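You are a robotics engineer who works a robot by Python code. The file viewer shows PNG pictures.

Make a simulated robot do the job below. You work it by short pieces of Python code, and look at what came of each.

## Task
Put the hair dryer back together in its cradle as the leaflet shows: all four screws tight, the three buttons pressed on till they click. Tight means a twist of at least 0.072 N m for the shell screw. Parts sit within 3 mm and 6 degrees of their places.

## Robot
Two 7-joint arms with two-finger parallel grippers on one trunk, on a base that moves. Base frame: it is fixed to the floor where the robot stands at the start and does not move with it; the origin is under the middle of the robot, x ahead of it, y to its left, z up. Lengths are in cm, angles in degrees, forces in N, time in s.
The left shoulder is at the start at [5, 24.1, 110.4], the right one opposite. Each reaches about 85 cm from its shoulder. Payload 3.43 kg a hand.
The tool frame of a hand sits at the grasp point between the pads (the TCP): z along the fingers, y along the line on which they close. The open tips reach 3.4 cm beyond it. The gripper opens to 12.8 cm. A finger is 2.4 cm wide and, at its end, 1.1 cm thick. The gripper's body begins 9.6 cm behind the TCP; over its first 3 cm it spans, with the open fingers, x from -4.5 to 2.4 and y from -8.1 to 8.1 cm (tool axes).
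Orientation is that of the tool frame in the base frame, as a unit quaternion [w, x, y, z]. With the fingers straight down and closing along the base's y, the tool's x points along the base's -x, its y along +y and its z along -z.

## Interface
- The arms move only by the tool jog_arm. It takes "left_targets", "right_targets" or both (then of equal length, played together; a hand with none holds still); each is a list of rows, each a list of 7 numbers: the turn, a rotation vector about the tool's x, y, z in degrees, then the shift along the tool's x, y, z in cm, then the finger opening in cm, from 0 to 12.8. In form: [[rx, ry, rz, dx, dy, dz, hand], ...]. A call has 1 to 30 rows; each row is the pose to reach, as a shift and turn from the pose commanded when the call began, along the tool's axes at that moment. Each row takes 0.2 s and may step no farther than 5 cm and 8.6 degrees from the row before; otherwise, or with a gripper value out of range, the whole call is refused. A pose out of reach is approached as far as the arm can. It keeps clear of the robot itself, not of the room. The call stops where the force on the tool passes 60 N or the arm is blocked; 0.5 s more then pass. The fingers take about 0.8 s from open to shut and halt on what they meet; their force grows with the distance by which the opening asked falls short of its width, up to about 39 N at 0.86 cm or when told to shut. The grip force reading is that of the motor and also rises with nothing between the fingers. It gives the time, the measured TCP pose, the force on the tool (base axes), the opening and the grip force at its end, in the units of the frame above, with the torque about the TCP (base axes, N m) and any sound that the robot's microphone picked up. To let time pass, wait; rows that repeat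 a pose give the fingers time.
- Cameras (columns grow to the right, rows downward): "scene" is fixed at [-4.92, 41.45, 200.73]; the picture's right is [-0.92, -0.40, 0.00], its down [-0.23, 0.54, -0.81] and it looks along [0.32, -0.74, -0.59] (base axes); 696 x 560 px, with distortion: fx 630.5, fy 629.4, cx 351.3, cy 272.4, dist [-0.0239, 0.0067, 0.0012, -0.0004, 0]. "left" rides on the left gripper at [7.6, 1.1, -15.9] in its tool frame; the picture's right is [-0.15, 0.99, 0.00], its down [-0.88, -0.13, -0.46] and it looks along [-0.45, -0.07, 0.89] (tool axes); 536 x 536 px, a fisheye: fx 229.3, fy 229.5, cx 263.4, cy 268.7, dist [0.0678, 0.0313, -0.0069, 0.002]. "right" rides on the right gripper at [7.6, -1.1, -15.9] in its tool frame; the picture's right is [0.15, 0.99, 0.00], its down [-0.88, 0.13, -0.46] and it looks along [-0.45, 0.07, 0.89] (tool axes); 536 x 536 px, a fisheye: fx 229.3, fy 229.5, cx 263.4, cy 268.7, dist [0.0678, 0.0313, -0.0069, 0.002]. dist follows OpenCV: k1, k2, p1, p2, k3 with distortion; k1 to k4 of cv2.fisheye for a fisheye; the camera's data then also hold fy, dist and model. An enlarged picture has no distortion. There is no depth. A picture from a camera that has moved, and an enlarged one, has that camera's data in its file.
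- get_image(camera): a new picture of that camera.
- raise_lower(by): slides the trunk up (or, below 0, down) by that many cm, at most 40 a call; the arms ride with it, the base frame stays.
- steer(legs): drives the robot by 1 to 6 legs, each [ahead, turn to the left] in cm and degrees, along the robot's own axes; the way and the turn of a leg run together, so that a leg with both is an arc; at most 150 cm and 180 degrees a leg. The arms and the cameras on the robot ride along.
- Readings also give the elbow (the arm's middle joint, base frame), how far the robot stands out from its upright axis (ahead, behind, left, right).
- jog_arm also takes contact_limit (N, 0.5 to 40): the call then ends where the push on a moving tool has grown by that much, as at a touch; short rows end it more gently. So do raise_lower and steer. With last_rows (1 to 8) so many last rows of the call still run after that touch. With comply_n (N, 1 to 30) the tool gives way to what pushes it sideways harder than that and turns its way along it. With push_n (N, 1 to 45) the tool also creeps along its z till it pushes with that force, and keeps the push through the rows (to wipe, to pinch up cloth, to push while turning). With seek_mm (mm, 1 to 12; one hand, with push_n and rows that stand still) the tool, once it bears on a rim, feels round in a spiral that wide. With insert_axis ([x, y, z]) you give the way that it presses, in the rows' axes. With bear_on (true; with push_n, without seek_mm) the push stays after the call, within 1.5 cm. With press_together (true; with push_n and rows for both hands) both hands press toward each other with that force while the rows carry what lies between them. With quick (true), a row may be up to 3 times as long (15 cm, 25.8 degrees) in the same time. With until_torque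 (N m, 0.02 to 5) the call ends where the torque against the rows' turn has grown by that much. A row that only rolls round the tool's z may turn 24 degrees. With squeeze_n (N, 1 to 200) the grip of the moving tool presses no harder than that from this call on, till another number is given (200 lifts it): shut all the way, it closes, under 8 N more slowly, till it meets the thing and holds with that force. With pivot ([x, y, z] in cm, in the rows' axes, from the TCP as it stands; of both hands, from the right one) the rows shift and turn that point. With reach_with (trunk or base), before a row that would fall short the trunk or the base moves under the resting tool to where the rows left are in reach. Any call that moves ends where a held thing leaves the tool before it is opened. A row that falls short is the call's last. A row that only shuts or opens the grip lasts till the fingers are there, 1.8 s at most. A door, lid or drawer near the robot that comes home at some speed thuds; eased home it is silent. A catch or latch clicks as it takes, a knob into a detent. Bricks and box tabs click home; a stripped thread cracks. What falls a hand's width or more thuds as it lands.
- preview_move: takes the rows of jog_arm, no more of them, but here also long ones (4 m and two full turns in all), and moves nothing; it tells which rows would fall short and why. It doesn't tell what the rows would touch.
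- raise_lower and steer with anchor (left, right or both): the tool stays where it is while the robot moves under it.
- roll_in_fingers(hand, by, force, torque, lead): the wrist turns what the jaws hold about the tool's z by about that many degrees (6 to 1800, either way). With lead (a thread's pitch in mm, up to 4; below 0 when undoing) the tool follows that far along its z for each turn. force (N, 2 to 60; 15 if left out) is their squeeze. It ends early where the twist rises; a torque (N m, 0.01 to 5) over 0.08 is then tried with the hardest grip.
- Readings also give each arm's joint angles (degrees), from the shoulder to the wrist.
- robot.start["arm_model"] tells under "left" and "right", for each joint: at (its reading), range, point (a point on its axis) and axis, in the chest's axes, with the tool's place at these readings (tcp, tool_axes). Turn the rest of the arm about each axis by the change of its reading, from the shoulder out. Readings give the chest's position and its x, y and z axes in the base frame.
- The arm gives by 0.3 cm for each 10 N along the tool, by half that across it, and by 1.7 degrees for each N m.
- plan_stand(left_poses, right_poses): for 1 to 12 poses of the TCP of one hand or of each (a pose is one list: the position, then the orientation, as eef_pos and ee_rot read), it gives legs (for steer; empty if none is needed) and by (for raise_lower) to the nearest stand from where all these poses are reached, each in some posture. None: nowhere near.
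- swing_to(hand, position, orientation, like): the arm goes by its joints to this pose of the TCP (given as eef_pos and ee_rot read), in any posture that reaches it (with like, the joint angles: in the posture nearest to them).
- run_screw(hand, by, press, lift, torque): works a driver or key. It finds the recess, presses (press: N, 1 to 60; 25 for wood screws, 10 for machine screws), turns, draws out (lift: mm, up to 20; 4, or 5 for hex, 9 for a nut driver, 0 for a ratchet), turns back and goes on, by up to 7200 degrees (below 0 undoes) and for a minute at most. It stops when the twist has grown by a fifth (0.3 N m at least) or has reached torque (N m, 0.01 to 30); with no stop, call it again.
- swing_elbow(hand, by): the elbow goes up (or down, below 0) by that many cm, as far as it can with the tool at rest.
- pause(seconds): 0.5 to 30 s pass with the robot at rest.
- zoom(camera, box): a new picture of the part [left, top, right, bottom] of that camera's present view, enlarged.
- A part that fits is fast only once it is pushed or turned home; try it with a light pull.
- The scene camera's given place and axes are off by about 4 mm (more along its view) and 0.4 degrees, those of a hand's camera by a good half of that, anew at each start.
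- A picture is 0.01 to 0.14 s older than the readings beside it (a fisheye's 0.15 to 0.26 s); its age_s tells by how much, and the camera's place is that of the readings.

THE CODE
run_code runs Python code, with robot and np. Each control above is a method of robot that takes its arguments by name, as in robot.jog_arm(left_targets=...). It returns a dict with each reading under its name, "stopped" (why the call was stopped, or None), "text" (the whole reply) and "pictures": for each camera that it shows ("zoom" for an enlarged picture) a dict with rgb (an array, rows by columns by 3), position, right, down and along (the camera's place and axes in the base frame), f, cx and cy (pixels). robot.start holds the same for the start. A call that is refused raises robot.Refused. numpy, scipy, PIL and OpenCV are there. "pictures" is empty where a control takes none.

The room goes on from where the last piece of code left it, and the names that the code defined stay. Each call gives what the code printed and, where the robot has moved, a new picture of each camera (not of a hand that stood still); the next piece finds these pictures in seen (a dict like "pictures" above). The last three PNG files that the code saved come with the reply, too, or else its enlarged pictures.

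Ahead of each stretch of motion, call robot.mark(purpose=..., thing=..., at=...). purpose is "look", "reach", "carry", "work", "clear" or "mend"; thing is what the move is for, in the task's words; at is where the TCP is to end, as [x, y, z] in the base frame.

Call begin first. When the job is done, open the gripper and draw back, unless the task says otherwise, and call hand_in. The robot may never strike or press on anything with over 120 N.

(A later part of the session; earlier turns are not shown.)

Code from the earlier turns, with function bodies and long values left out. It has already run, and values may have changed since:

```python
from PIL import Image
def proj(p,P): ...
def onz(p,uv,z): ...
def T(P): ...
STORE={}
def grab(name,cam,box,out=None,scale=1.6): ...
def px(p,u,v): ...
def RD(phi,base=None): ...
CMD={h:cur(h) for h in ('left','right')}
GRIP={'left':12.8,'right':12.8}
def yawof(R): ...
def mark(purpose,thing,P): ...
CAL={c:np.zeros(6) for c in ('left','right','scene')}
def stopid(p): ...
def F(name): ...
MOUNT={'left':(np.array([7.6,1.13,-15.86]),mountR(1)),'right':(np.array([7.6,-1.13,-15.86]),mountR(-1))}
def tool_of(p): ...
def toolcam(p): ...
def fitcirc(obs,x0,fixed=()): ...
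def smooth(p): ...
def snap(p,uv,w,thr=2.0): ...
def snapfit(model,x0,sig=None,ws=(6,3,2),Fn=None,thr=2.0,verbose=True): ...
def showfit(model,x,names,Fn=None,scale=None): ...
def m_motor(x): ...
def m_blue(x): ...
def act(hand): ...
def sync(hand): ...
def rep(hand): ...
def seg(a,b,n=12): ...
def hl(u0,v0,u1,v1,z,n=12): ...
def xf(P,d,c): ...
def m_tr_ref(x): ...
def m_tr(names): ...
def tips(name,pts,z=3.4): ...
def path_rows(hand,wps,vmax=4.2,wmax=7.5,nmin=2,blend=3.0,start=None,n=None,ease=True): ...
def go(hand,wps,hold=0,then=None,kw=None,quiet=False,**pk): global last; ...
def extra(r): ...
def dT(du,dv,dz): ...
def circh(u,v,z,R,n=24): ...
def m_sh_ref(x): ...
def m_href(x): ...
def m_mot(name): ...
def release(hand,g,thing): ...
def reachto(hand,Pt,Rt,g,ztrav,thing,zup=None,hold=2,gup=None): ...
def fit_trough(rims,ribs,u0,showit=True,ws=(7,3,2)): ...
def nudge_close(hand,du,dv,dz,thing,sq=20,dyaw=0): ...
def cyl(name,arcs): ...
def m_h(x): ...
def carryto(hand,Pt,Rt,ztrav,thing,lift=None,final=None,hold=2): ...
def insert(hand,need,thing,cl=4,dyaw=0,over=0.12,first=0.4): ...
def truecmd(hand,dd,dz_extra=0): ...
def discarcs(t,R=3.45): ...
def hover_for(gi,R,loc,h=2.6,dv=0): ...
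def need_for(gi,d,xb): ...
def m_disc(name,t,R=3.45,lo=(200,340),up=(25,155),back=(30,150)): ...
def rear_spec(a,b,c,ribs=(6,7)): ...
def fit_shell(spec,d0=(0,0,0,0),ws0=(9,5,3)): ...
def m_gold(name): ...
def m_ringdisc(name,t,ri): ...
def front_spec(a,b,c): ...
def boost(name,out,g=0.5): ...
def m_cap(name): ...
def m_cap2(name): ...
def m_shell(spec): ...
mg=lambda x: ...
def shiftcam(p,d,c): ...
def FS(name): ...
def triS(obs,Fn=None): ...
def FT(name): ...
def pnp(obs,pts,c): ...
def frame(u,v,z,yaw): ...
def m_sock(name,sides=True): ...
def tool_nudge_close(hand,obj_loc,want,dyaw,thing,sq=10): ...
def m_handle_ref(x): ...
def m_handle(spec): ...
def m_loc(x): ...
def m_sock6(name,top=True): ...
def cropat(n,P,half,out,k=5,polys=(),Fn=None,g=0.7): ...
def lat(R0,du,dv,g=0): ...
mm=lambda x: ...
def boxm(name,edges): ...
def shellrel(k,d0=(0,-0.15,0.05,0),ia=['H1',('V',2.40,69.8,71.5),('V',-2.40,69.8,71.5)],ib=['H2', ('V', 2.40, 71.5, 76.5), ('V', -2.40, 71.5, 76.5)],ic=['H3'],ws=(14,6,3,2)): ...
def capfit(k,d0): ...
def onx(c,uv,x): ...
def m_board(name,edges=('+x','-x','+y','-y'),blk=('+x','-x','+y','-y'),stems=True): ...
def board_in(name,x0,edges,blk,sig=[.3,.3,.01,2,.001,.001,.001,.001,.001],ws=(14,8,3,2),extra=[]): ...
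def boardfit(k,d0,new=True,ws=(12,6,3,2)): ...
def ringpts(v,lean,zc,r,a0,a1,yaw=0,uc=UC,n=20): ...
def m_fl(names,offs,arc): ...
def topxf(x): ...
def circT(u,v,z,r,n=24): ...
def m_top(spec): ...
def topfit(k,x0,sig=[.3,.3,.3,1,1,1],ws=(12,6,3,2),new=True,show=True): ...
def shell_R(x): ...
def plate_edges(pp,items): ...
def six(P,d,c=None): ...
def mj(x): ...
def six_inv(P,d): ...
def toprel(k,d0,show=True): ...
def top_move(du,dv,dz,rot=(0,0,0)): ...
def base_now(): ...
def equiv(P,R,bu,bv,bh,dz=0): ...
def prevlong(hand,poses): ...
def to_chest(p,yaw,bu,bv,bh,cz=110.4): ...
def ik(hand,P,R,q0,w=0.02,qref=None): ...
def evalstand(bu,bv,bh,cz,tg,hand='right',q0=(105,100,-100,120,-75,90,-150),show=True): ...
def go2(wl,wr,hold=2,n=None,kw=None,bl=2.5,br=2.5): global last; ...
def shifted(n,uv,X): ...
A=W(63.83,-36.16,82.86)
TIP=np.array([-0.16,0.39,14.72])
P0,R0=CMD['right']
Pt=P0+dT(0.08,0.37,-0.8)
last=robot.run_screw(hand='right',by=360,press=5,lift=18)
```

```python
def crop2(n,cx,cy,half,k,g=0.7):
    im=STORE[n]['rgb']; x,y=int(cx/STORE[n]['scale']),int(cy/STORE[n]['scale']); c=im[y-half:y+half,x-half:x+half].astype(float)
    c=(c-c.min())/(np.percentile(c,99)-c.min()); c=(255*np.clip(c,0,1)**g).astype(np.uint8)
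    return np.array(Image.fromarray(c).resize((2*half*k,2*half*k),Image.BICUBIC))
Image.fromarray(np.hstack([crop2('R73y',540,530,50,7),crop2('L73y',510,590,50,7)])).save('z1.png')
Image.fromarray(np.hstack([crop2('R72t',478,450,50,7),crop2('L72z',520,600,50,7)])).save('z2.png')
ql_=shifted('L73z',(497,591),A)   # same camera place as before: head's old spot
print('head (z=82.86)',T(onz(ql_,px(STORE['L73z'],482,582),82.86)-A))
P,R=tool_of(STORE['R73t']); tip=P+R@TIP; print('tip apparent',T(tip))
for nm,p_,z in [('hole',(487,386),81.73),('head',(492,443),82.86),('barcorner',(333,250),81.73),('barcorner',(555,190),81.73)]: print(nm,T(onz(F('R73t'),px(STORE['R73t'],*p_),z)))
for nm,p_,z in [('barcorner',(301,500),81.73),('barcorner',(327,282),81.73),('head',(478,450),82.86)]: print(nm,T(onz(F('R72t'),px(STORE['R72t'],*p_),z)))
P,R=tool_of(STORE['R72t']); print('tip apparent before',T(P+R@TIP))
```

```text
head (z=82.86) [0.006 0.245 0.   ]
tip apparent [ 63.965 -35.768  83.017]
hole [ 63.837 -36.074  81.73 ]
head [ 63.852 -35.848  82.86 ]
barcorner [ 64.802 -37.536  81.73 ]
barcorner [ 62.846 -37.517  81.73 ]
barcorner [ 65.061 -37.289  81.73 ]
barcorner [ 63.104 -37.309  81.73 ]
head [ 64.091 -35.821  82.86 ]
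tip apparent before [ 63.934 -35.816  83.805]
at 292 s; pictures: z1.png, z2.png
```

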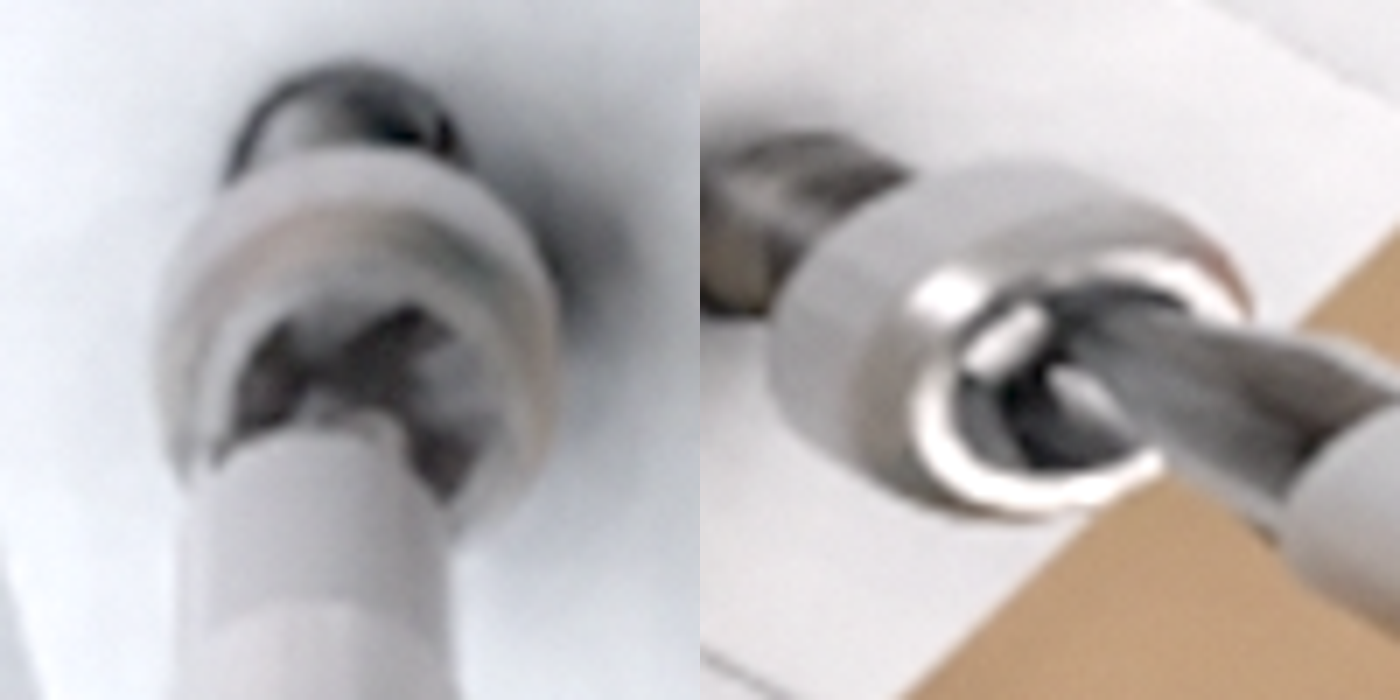

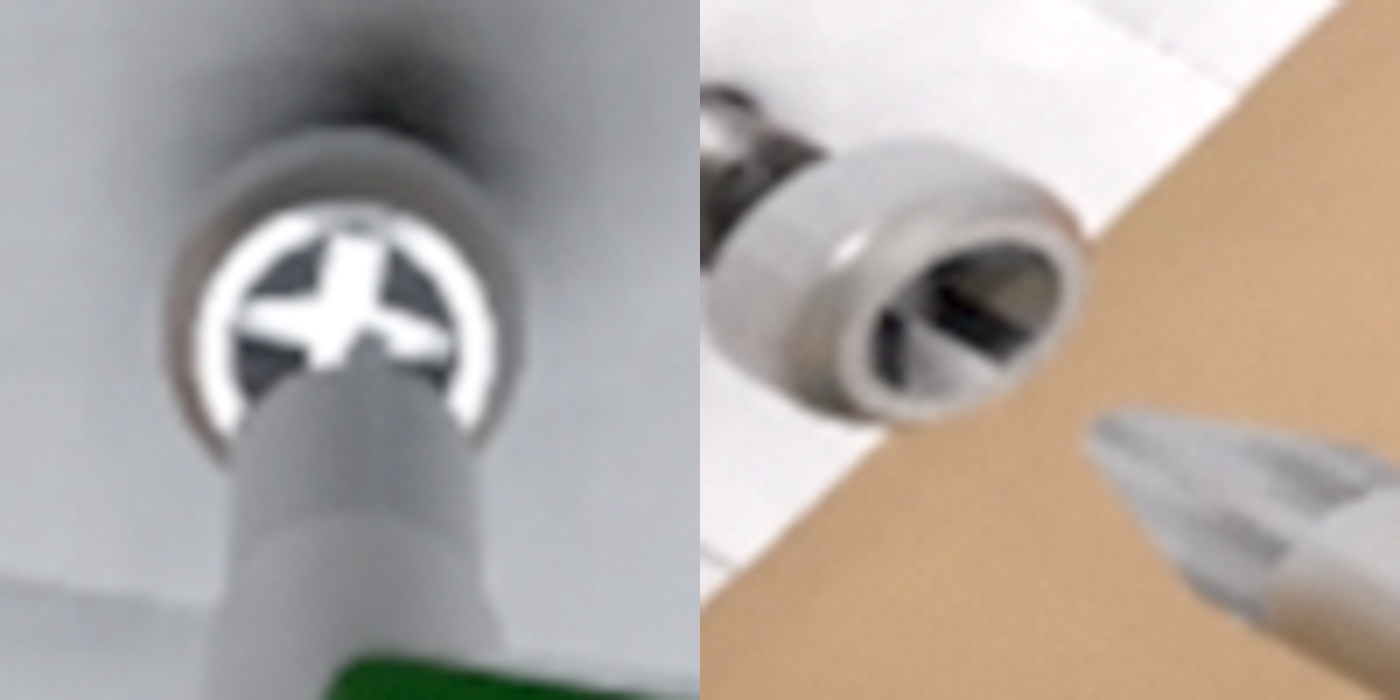

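```python
print(MOUNT['right'])
old=CAL['right'].copy()
c0=toolcam(STORE['R72t'])['position'].copy(); J=[]
for i in range(6):
    CAL['right']=old.copy(); CAL['right'][i]+=0.1; J.append((toolcam(STORE['R72t'])['position']-c0)/0.1)
CAL['right']=old.copy(); print(np.array(J).round(2))
```

```text
(array([  7.6 ,  -1.13, -15.86]), array([[ 0.147,  0.989,  0.   ],
       [-0.88 ,  0.13 , -0.456],
       [-0.451,  0.067,  0.89 ]]))
[[ 0.15  0.99  0.  ]
 [-0.88  0.13 -0.46]
 [-0.45  0.07  0.89]
 [ 0.    0.    0.  ]
 [ 0.    0.    0.  ]
 [ 0.    0.    0.  ]]
at 292 s; pictures: none, as the robot has not moved
```

```python
Mr=MOUNT['right'][1]; CAL['right']=old.copy(); CAL['right'][:3]+=Mr@np.array([0.086,-0.388,0.0])
TIP=np.array([-0.074,0.002,14.72])
for n,p_ in [('R72t',(478,450)),('R71t',(524,437))]: print(T(onz(F(n),px(STORE[n],*p_),82.86)))
print(T(onz(F('R73t'),px(STORE['R73t'],487,386),81.73)))
P0,R0=sync('right'); tip=P0+R0@TIP; hole=onz(F('R73t'),px(STORE['R73t'],487,386),81.73); print(T(tip),T(hole))
Rt=RD(34); tt=hole.copy(); tt[2]=tip[2]+0.8; Pt=tt-Rt@TIP; mark('mend','shell screw',Pt)
go('right',[(P0+dT(0,0,0.55),R0,0,0.4),(Pt,Rt,0)],hold=2,blend=0.5)
grab('R74t','right',[235,190,300,255],'z1.png',2); grab('L74z','left',[425,245,470,290],'z2.png',2)
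```

```text
[ 64.004 -36.208  82.86 ]
[ 63.931 -36.203  82.86 ]
[ 64.157 -36.31   81.73 ]
[ 64.284 -36.004  83.021] [ 64.157 -36.31   81.73 ]
right t 293.6 stop: None | T [ 63.735 -36.488  98.569] yaw 34.01 tilt [-0.09 -0.02] | F [-0.5  0.4 -3. ] M [ 0.01  0.   -0.03] gap 4.18 gf 37.2 | q [82.0, 12.2, -81.3, 98.3, 83.2, -97.9, 78.2] | err [-0.36 -0.14  0.03] read [ 0.08  0.12 -0.12] chest z 122.09
   > left_mean force: [-0.06, -0.05, -0.01]
   > right_mean force: [0.0, -0.34, -2.57]
at 294 s; pictures: scene, right, z1.png, z2.png
```

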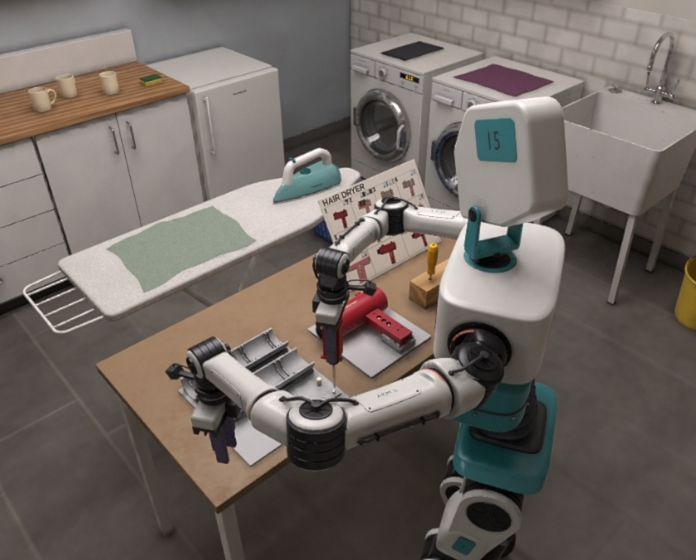

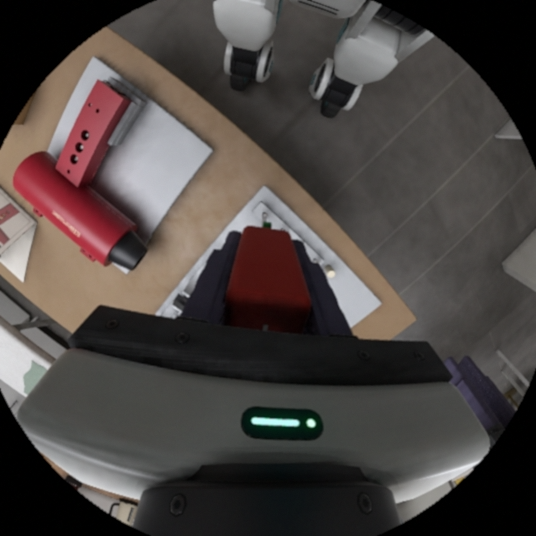

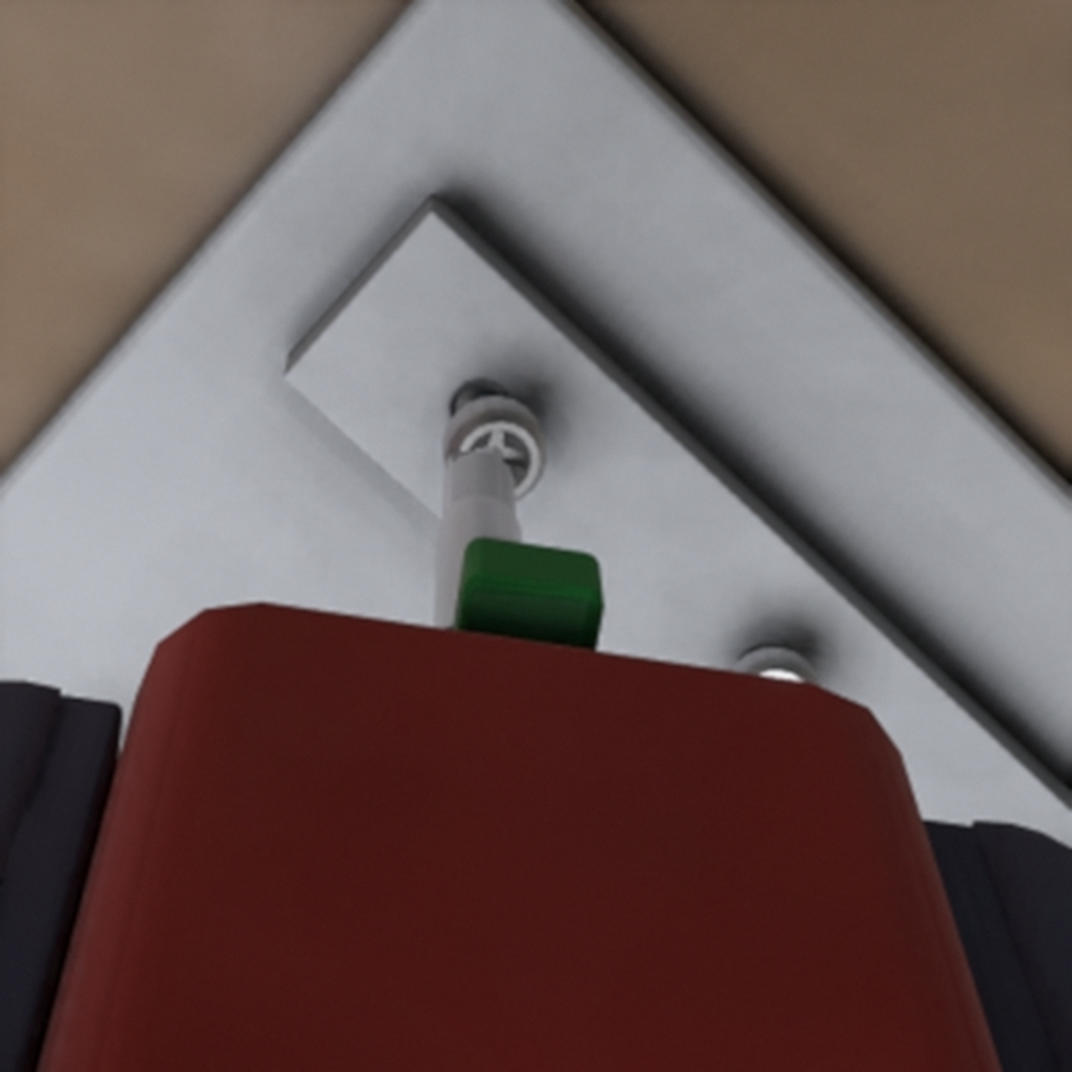

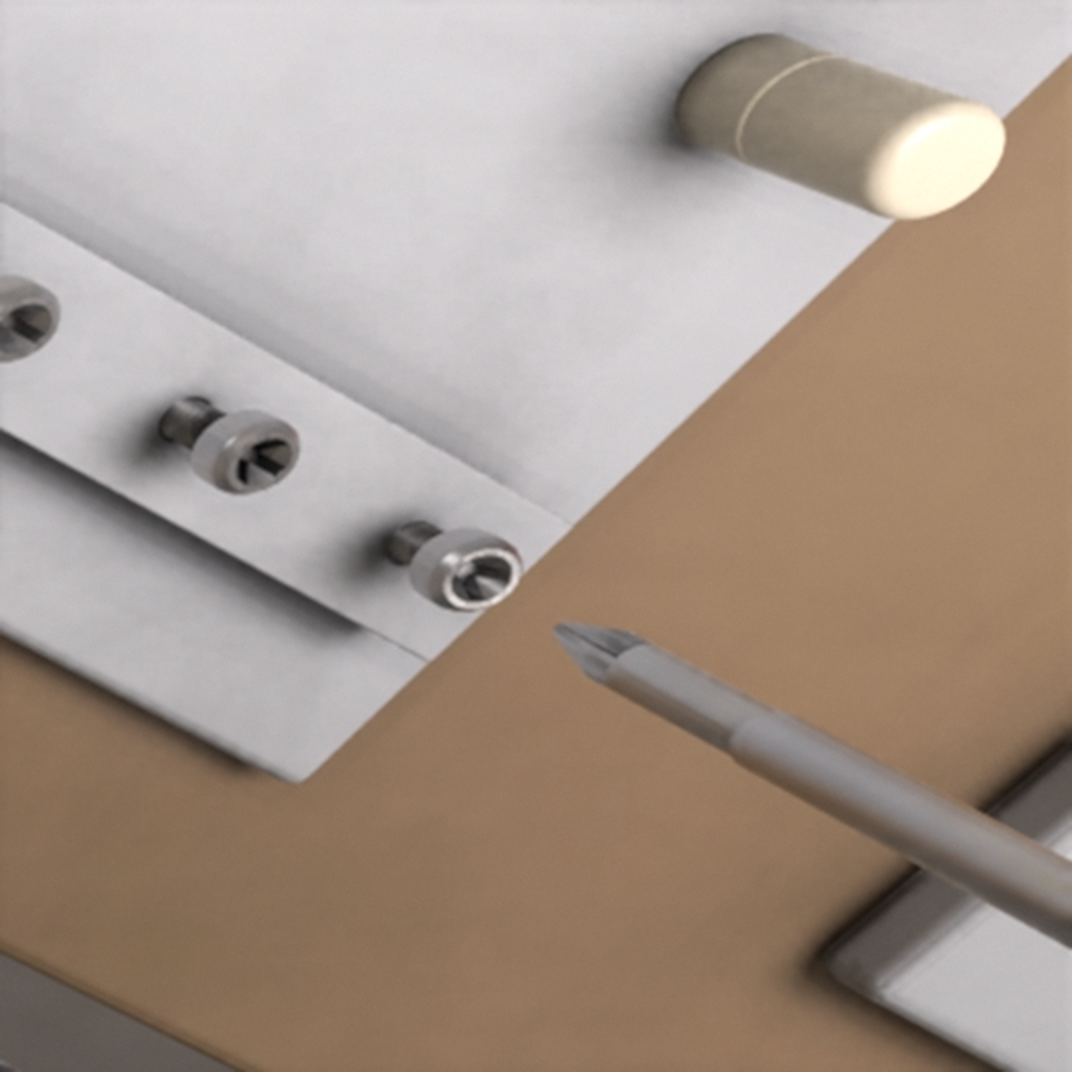

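```python
grab('R75t','right',[235,190,300,255],'a.png',2)
grab('L75z','left',[425,245,470,290],'b.png',2)
grab('R75o','right',[165,120,385,340],'c.png',2)
```

```text
at 294 s; pictures: a.png, b.png, c.png
```

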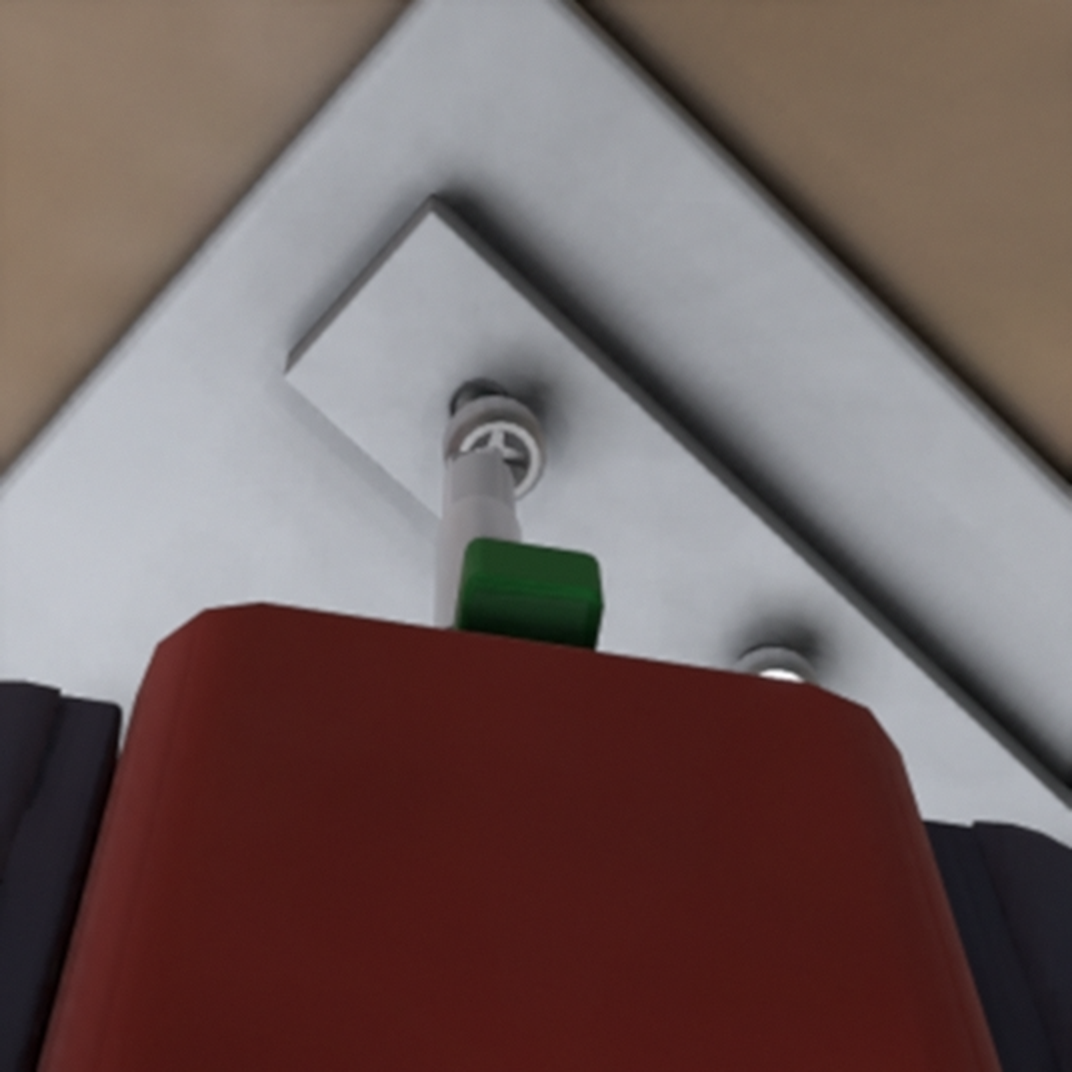

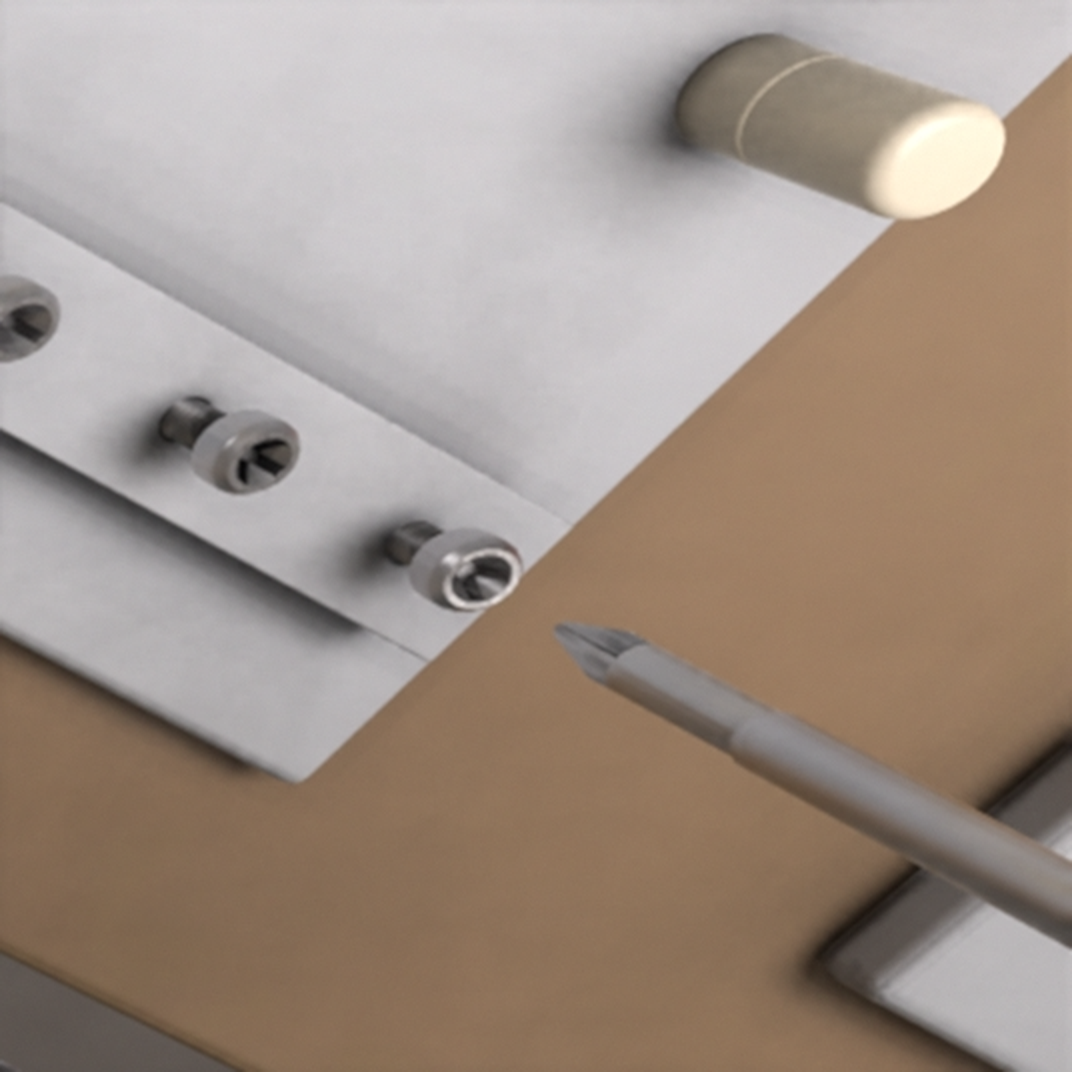

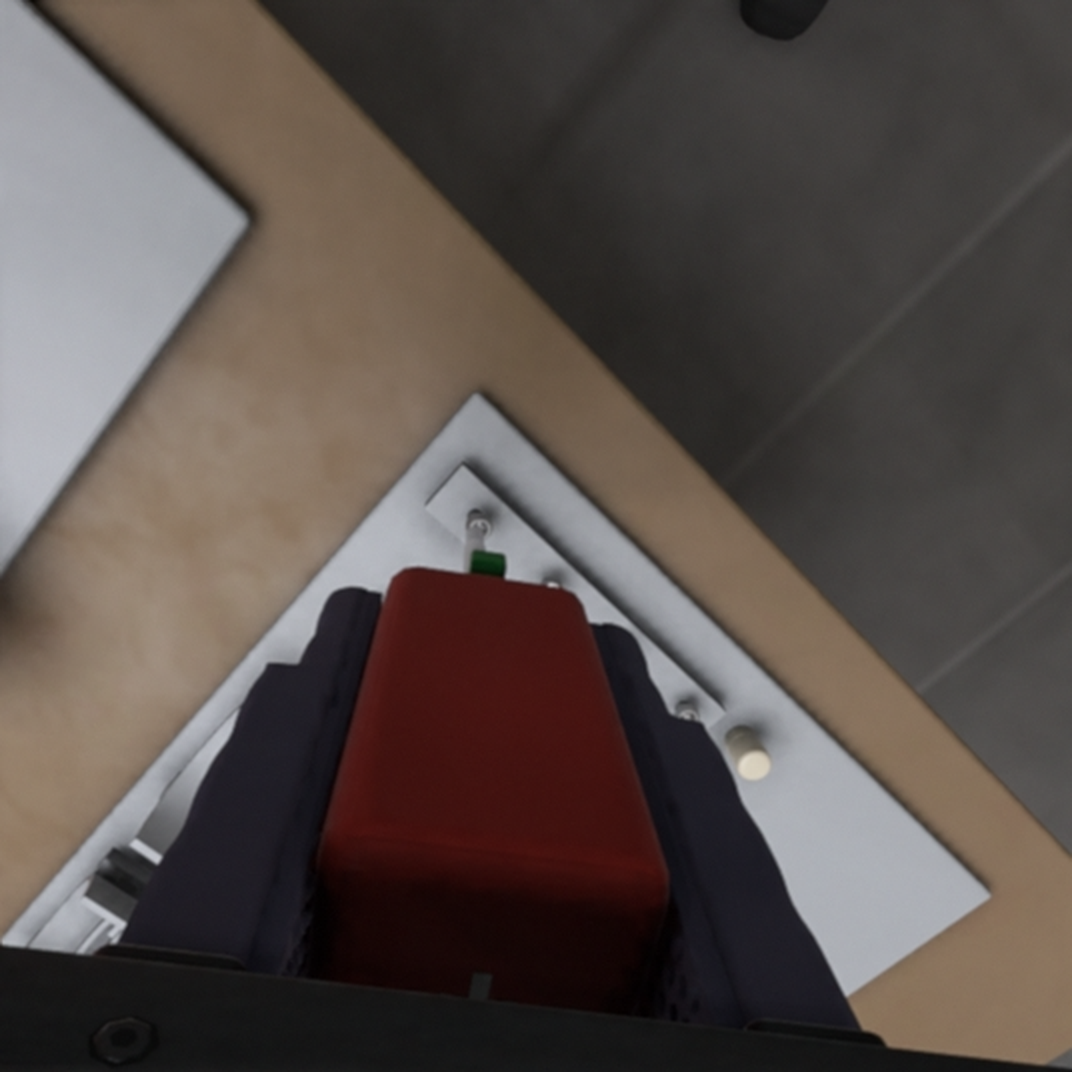

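```python
a=crop2('R75t',497,460,40,10); b=crop2('L75z',483,578,40,10); c=crop2('L75z',595,650,40,10)
Image.fromarray(np.hstack([a,b])).save('a.png'); Image.fromarray(c).save('b.png')
P,R=act('right'); tip=P+R@np.array(TIP); print('tip',T(tip), 'yaw',yawof(R))
pR=F('R75t'); pL=F('L75z')
print('tip in R',(proj(pR,tip)+0.5)*2-0.5,'tip in L',(proj(pL,tip)+0.5)*2-0.5)
print('head',triS([('R75t',502,458),('L75z',483,578)],F))
print('tip',triS([('R75t',481,471),('L75z',555,628)],F))
print('head on z R',T(onz(pR,px(STORE['R75t'],502,458),82.86)),'L',T(onz(pL,px(STORE['L75z'],483,578),82.86)))
print('B on z L',T(onz(pL,px(STORE['L75z'],262,462),82.86)))
```

```text
tip [ 63.773 -36.451  83.849] yaw 34.00724263741046
tip in R [[481.596 460.215]] tip in L [[557.93  653.019]]
head (array([ 63.951, -36.163,  82.811]), array([0.12, 0.12]))
tip (array([ 63.928, -36.366,  83.671]), array([0.05, 0.05]))
head on z R [ 63.823 -36.16   82.86 ] L [ 64.067 -36.141  82.86 ]
B on z L [ 64.011 -32.763  82.86 ]
at 294 s; pictures: a.png, b.png
```

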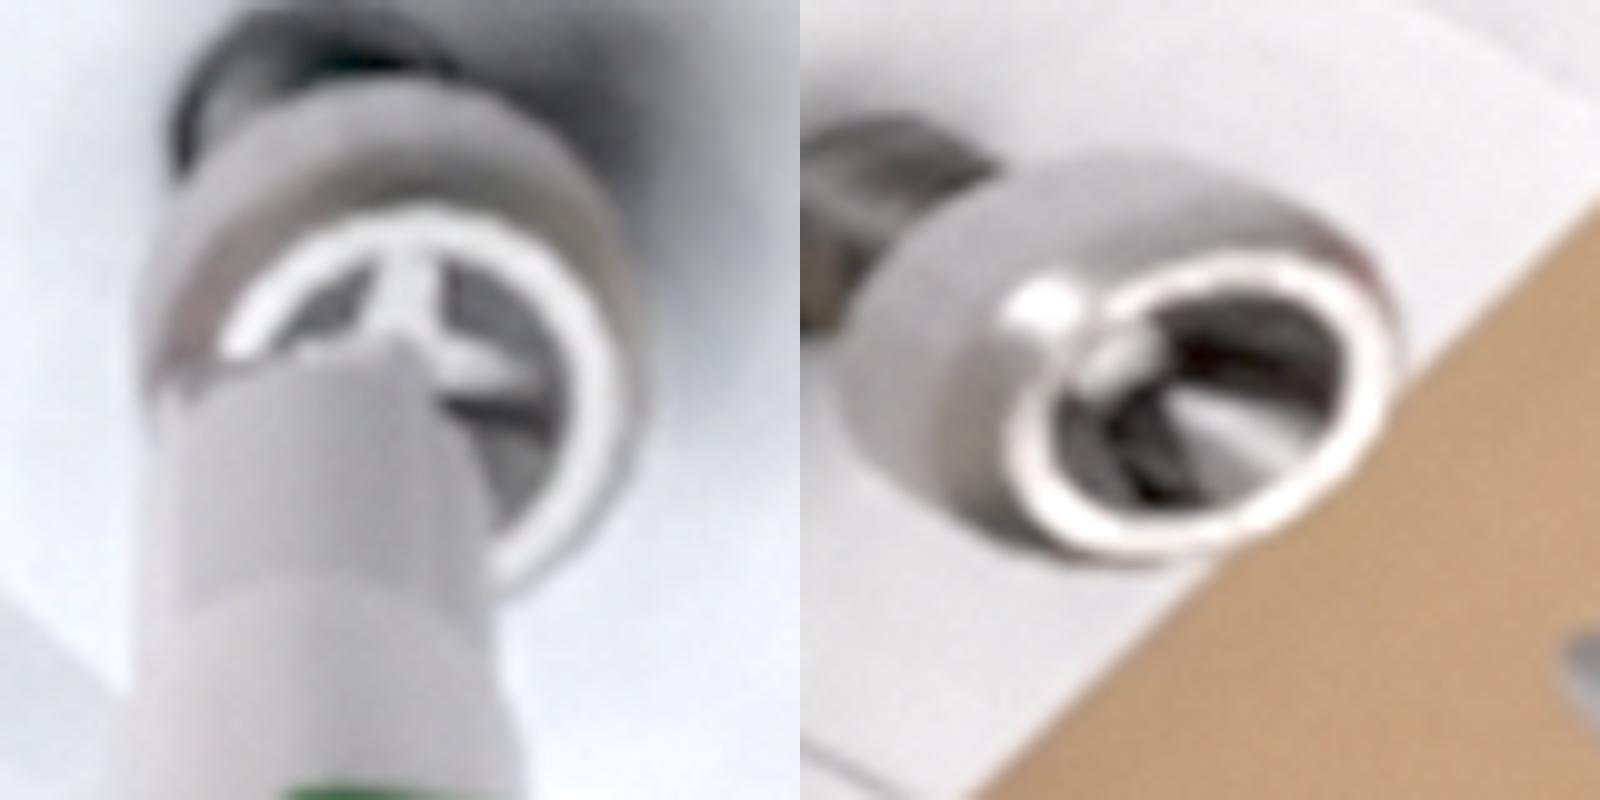

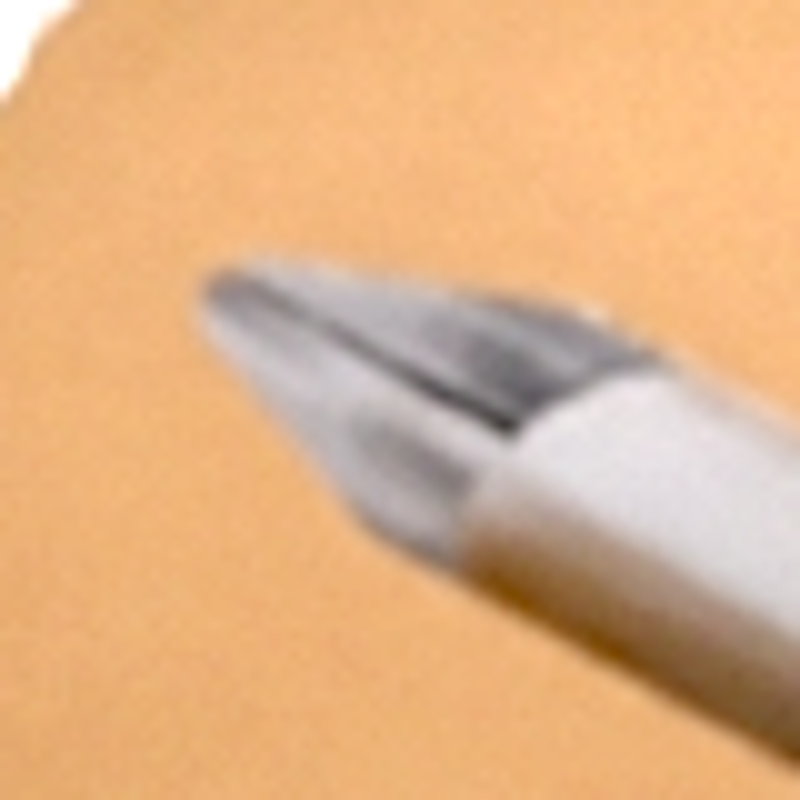

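```python
P0,R0=CMD['right']; print('cmd',T(P0),'act',T(act('right')[0]))
Pt=P0+dT(0.03,0.15,-0.55)
mark('mend','shell screw',Pt+dT(0,0,-0.7))
R0c=R0
rows=[[0,0,0]+[float(x) for x in R0.T@dT(0.03,0.15,-0.25)]+[0],[0,0,0]+[float(x) for x in R0.T@dT(0.03,0.15,-0.55)]+[0]]
for k in range(1,11): rows.append([0,0,0]+[float(x) for x in R0.T@dT(0.03,0.15,-0.55-0.1*k)]+[0])
print(GRIP)
last=robot.jog_arm(right_targets=rows,contact_limit=3.0)
rep('right'); extra(last); sync('right')
grab('R76t','right',[235,190,300,255],'a.png',2)
grab('L76z','left',[425,245,470,290],'b.png',2)
P,R=act('right'); print('tip',T(P+R@np.array(TIP)))
```

```text
cmd [ 64.097 -36.353  98.541] act [ 63.735 -36.488  98.569]
{'left': 3.0, 'right': 0.0}
right t 296.1 stop: stopped in row 10 (right hand): the force on the tool changed by as much as was asked; the commanded pose now lies on the row's line, as far along as the tool got | T [ 64.016 -36.374  97.6  ] yaw 33.97 tilt [-0.02  0.03] | F [ 0.6 -0.6 -2.1] M [-0.    0.05  0.01] gap 4.18 gf 36.9 | q [81.1, 12.0, -82.1, 97.7, 82.1, -97.1, 77.6] | err [-0.08 -0.02 -0.94] read [-0.11  0.15 -0.07] chest z 122.09
   > stopped in row 10 (right hand): the force on the tool changed by as much as was asked; the commanded pose now lies on the row's line, as far along as the tool got
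tip [ 64.07  -36.325  82.88 ]
at 296 s; pictures: scene, right, a.png, b.png
```

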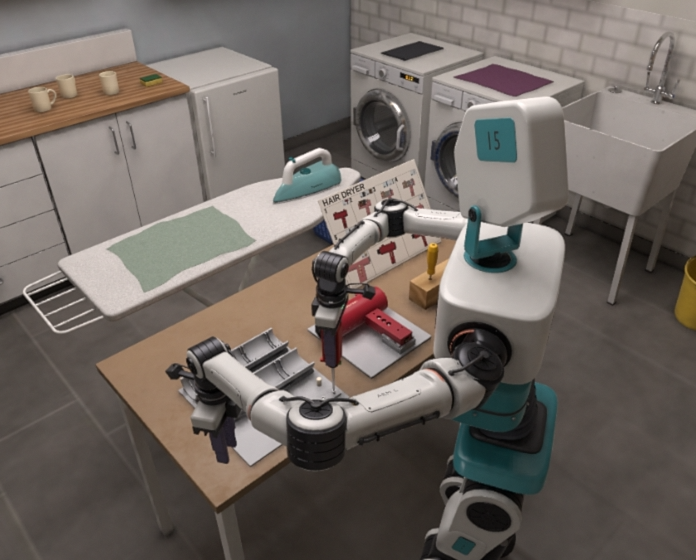

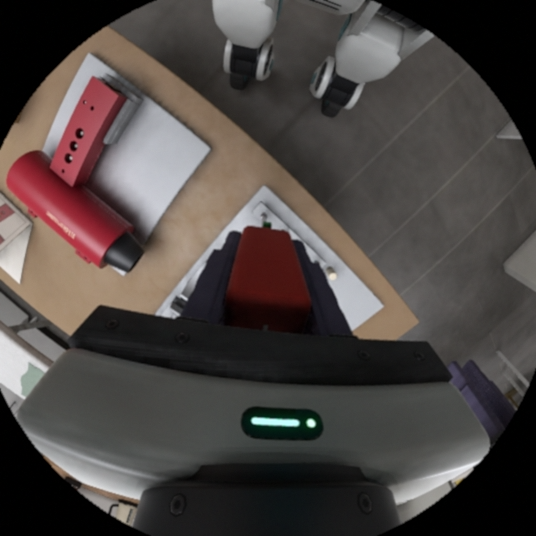

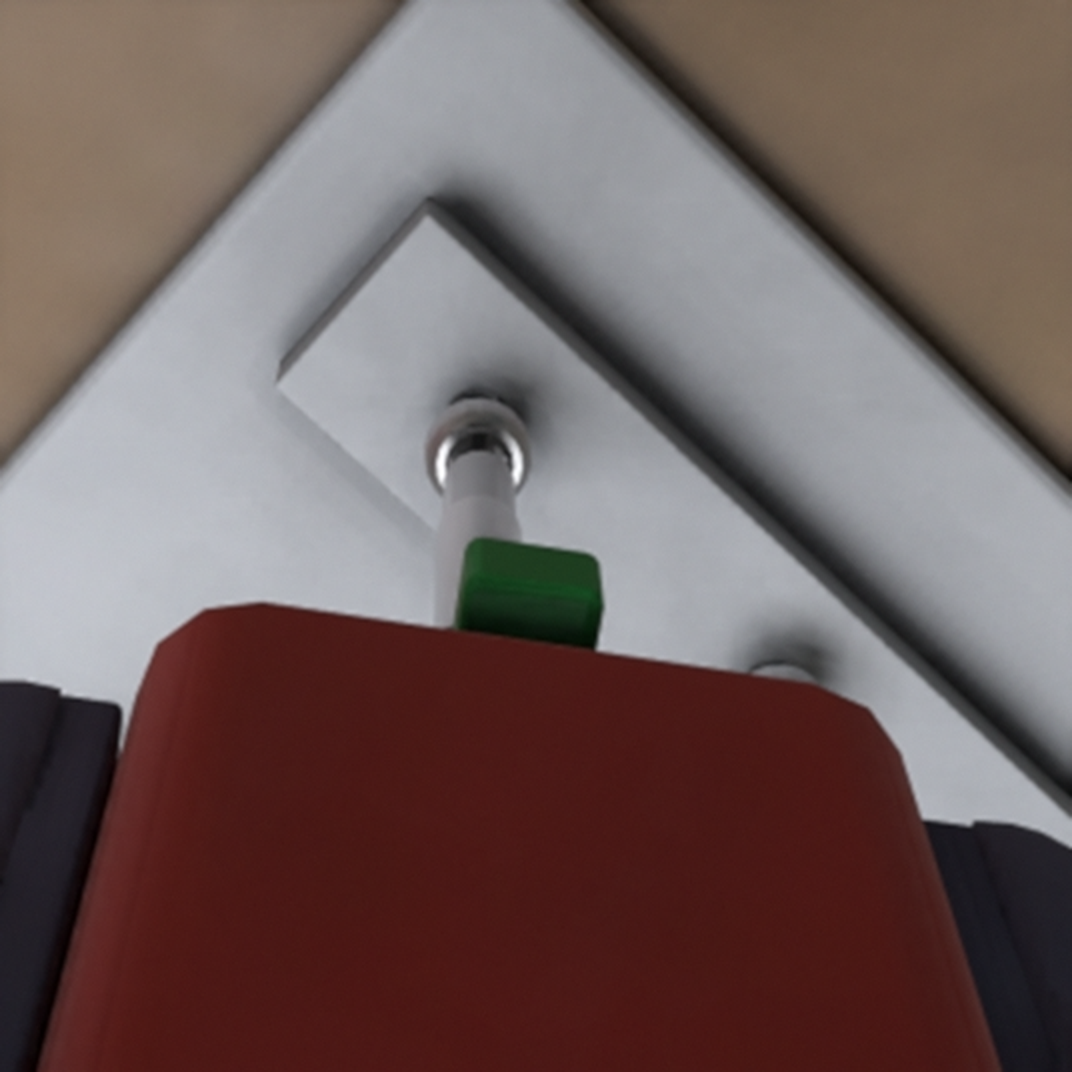

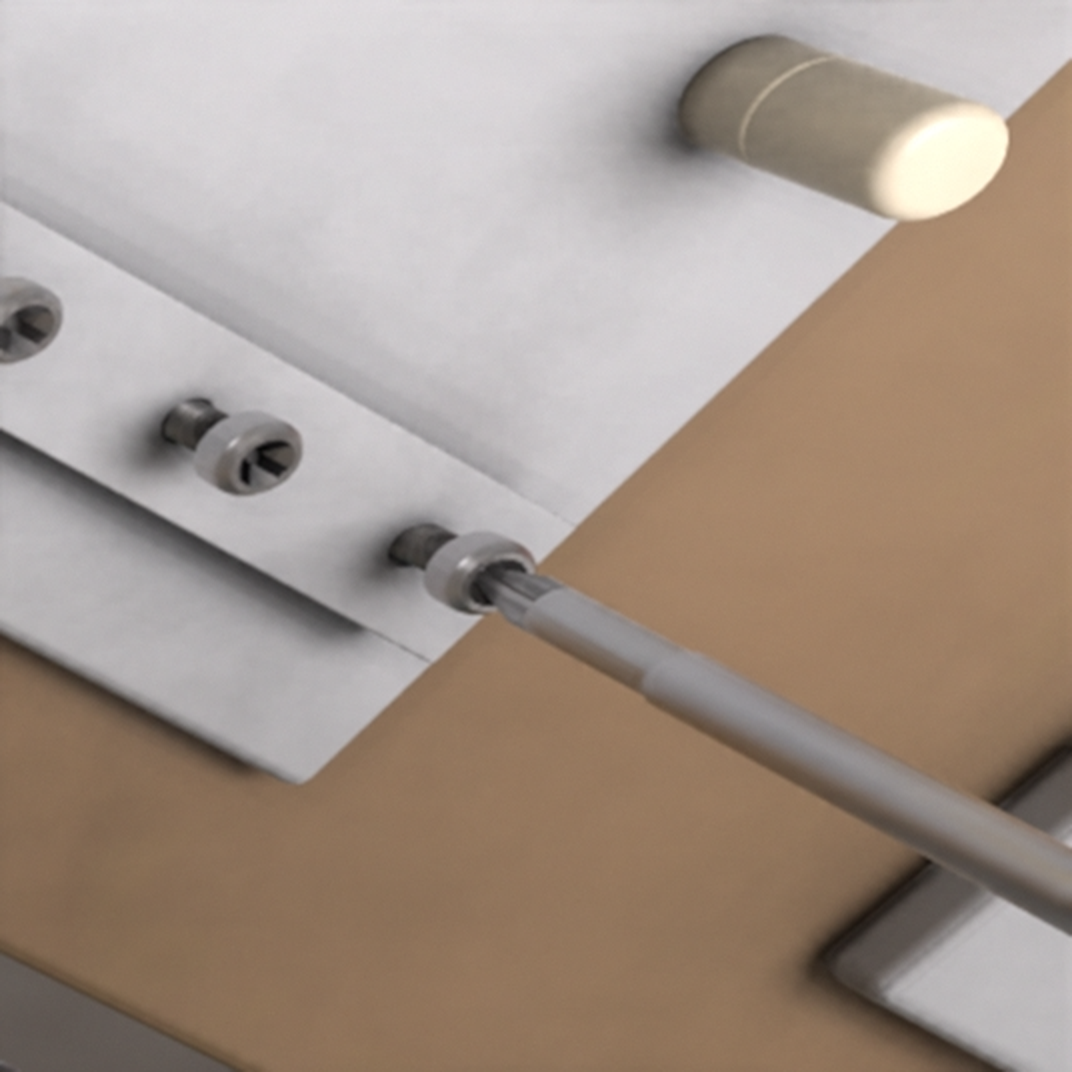

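```python
P0,R0=CMD['right']
mark('work','shell screw',P0)
last=robot.jog_arm(right_targets=[lat(R0,-0.06,0.0),lat(R0,-0.1,0.0),lat(R0,-0.1,0.0)],push_n=5.0)
rep('right'); extra(last); sync('right')
grab('L77z','left',[425,245,470,290],'a.png',2)
P,R=act('right'); print('tip',T(P+R@np.array(TIP)))
P0,R0=CMD['right']
mark('carry','shell screw',P0+dT(0,0,2.2))
go('right',[(P0+dT(0,0,2.2),R0,0,0.6)],hold=2)
grab('L78z','left',[425,245,480,300],'b.png',2)
grab('R78t','right',[235,190,300,255],'c.png',2)
```

```text
right t 297.1 stop: None | T [ 63.831 -36.24   97.546] yaw 34.13 tilt [0.26 0.1 ] | F [-0.6 -0.4  2.5] M [ 0.04 -0.1  -0.02] gap 4.18 gf 37.2 | q [81.1, 12.0, -82.2, 98.0, 81.8, -97.0, 78.0] | err [-0.18  0.13 -0.05] read [-0.09  0.13 -0.22] chest z 122.1
tip [ 63.959 -36.17   82.826]
right t 298.8 stop: None | T [ 63.874 -36.233  99.498] yaw 34.10 tilt [ 0.01 -0.04] | F [ 0.5  0.6 -2.7] M [-0.02  0.05  0.03] gap 4.18 gf 37.4 | q [82.7, 11.6, -80.3, 97.7, 83.9, -99.0, 78.1] | err [ 0.04  0.01 -0.25] read [-0.05 -0.02 -0.11] chest z 122.09
   > left_mean force: [0.38, -0.06, 0.09]
   > right_mean force: [-0.26, -0.3, -2.94]
at 299 s; pictures: scene, right, a.png, b.png, c.png
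```

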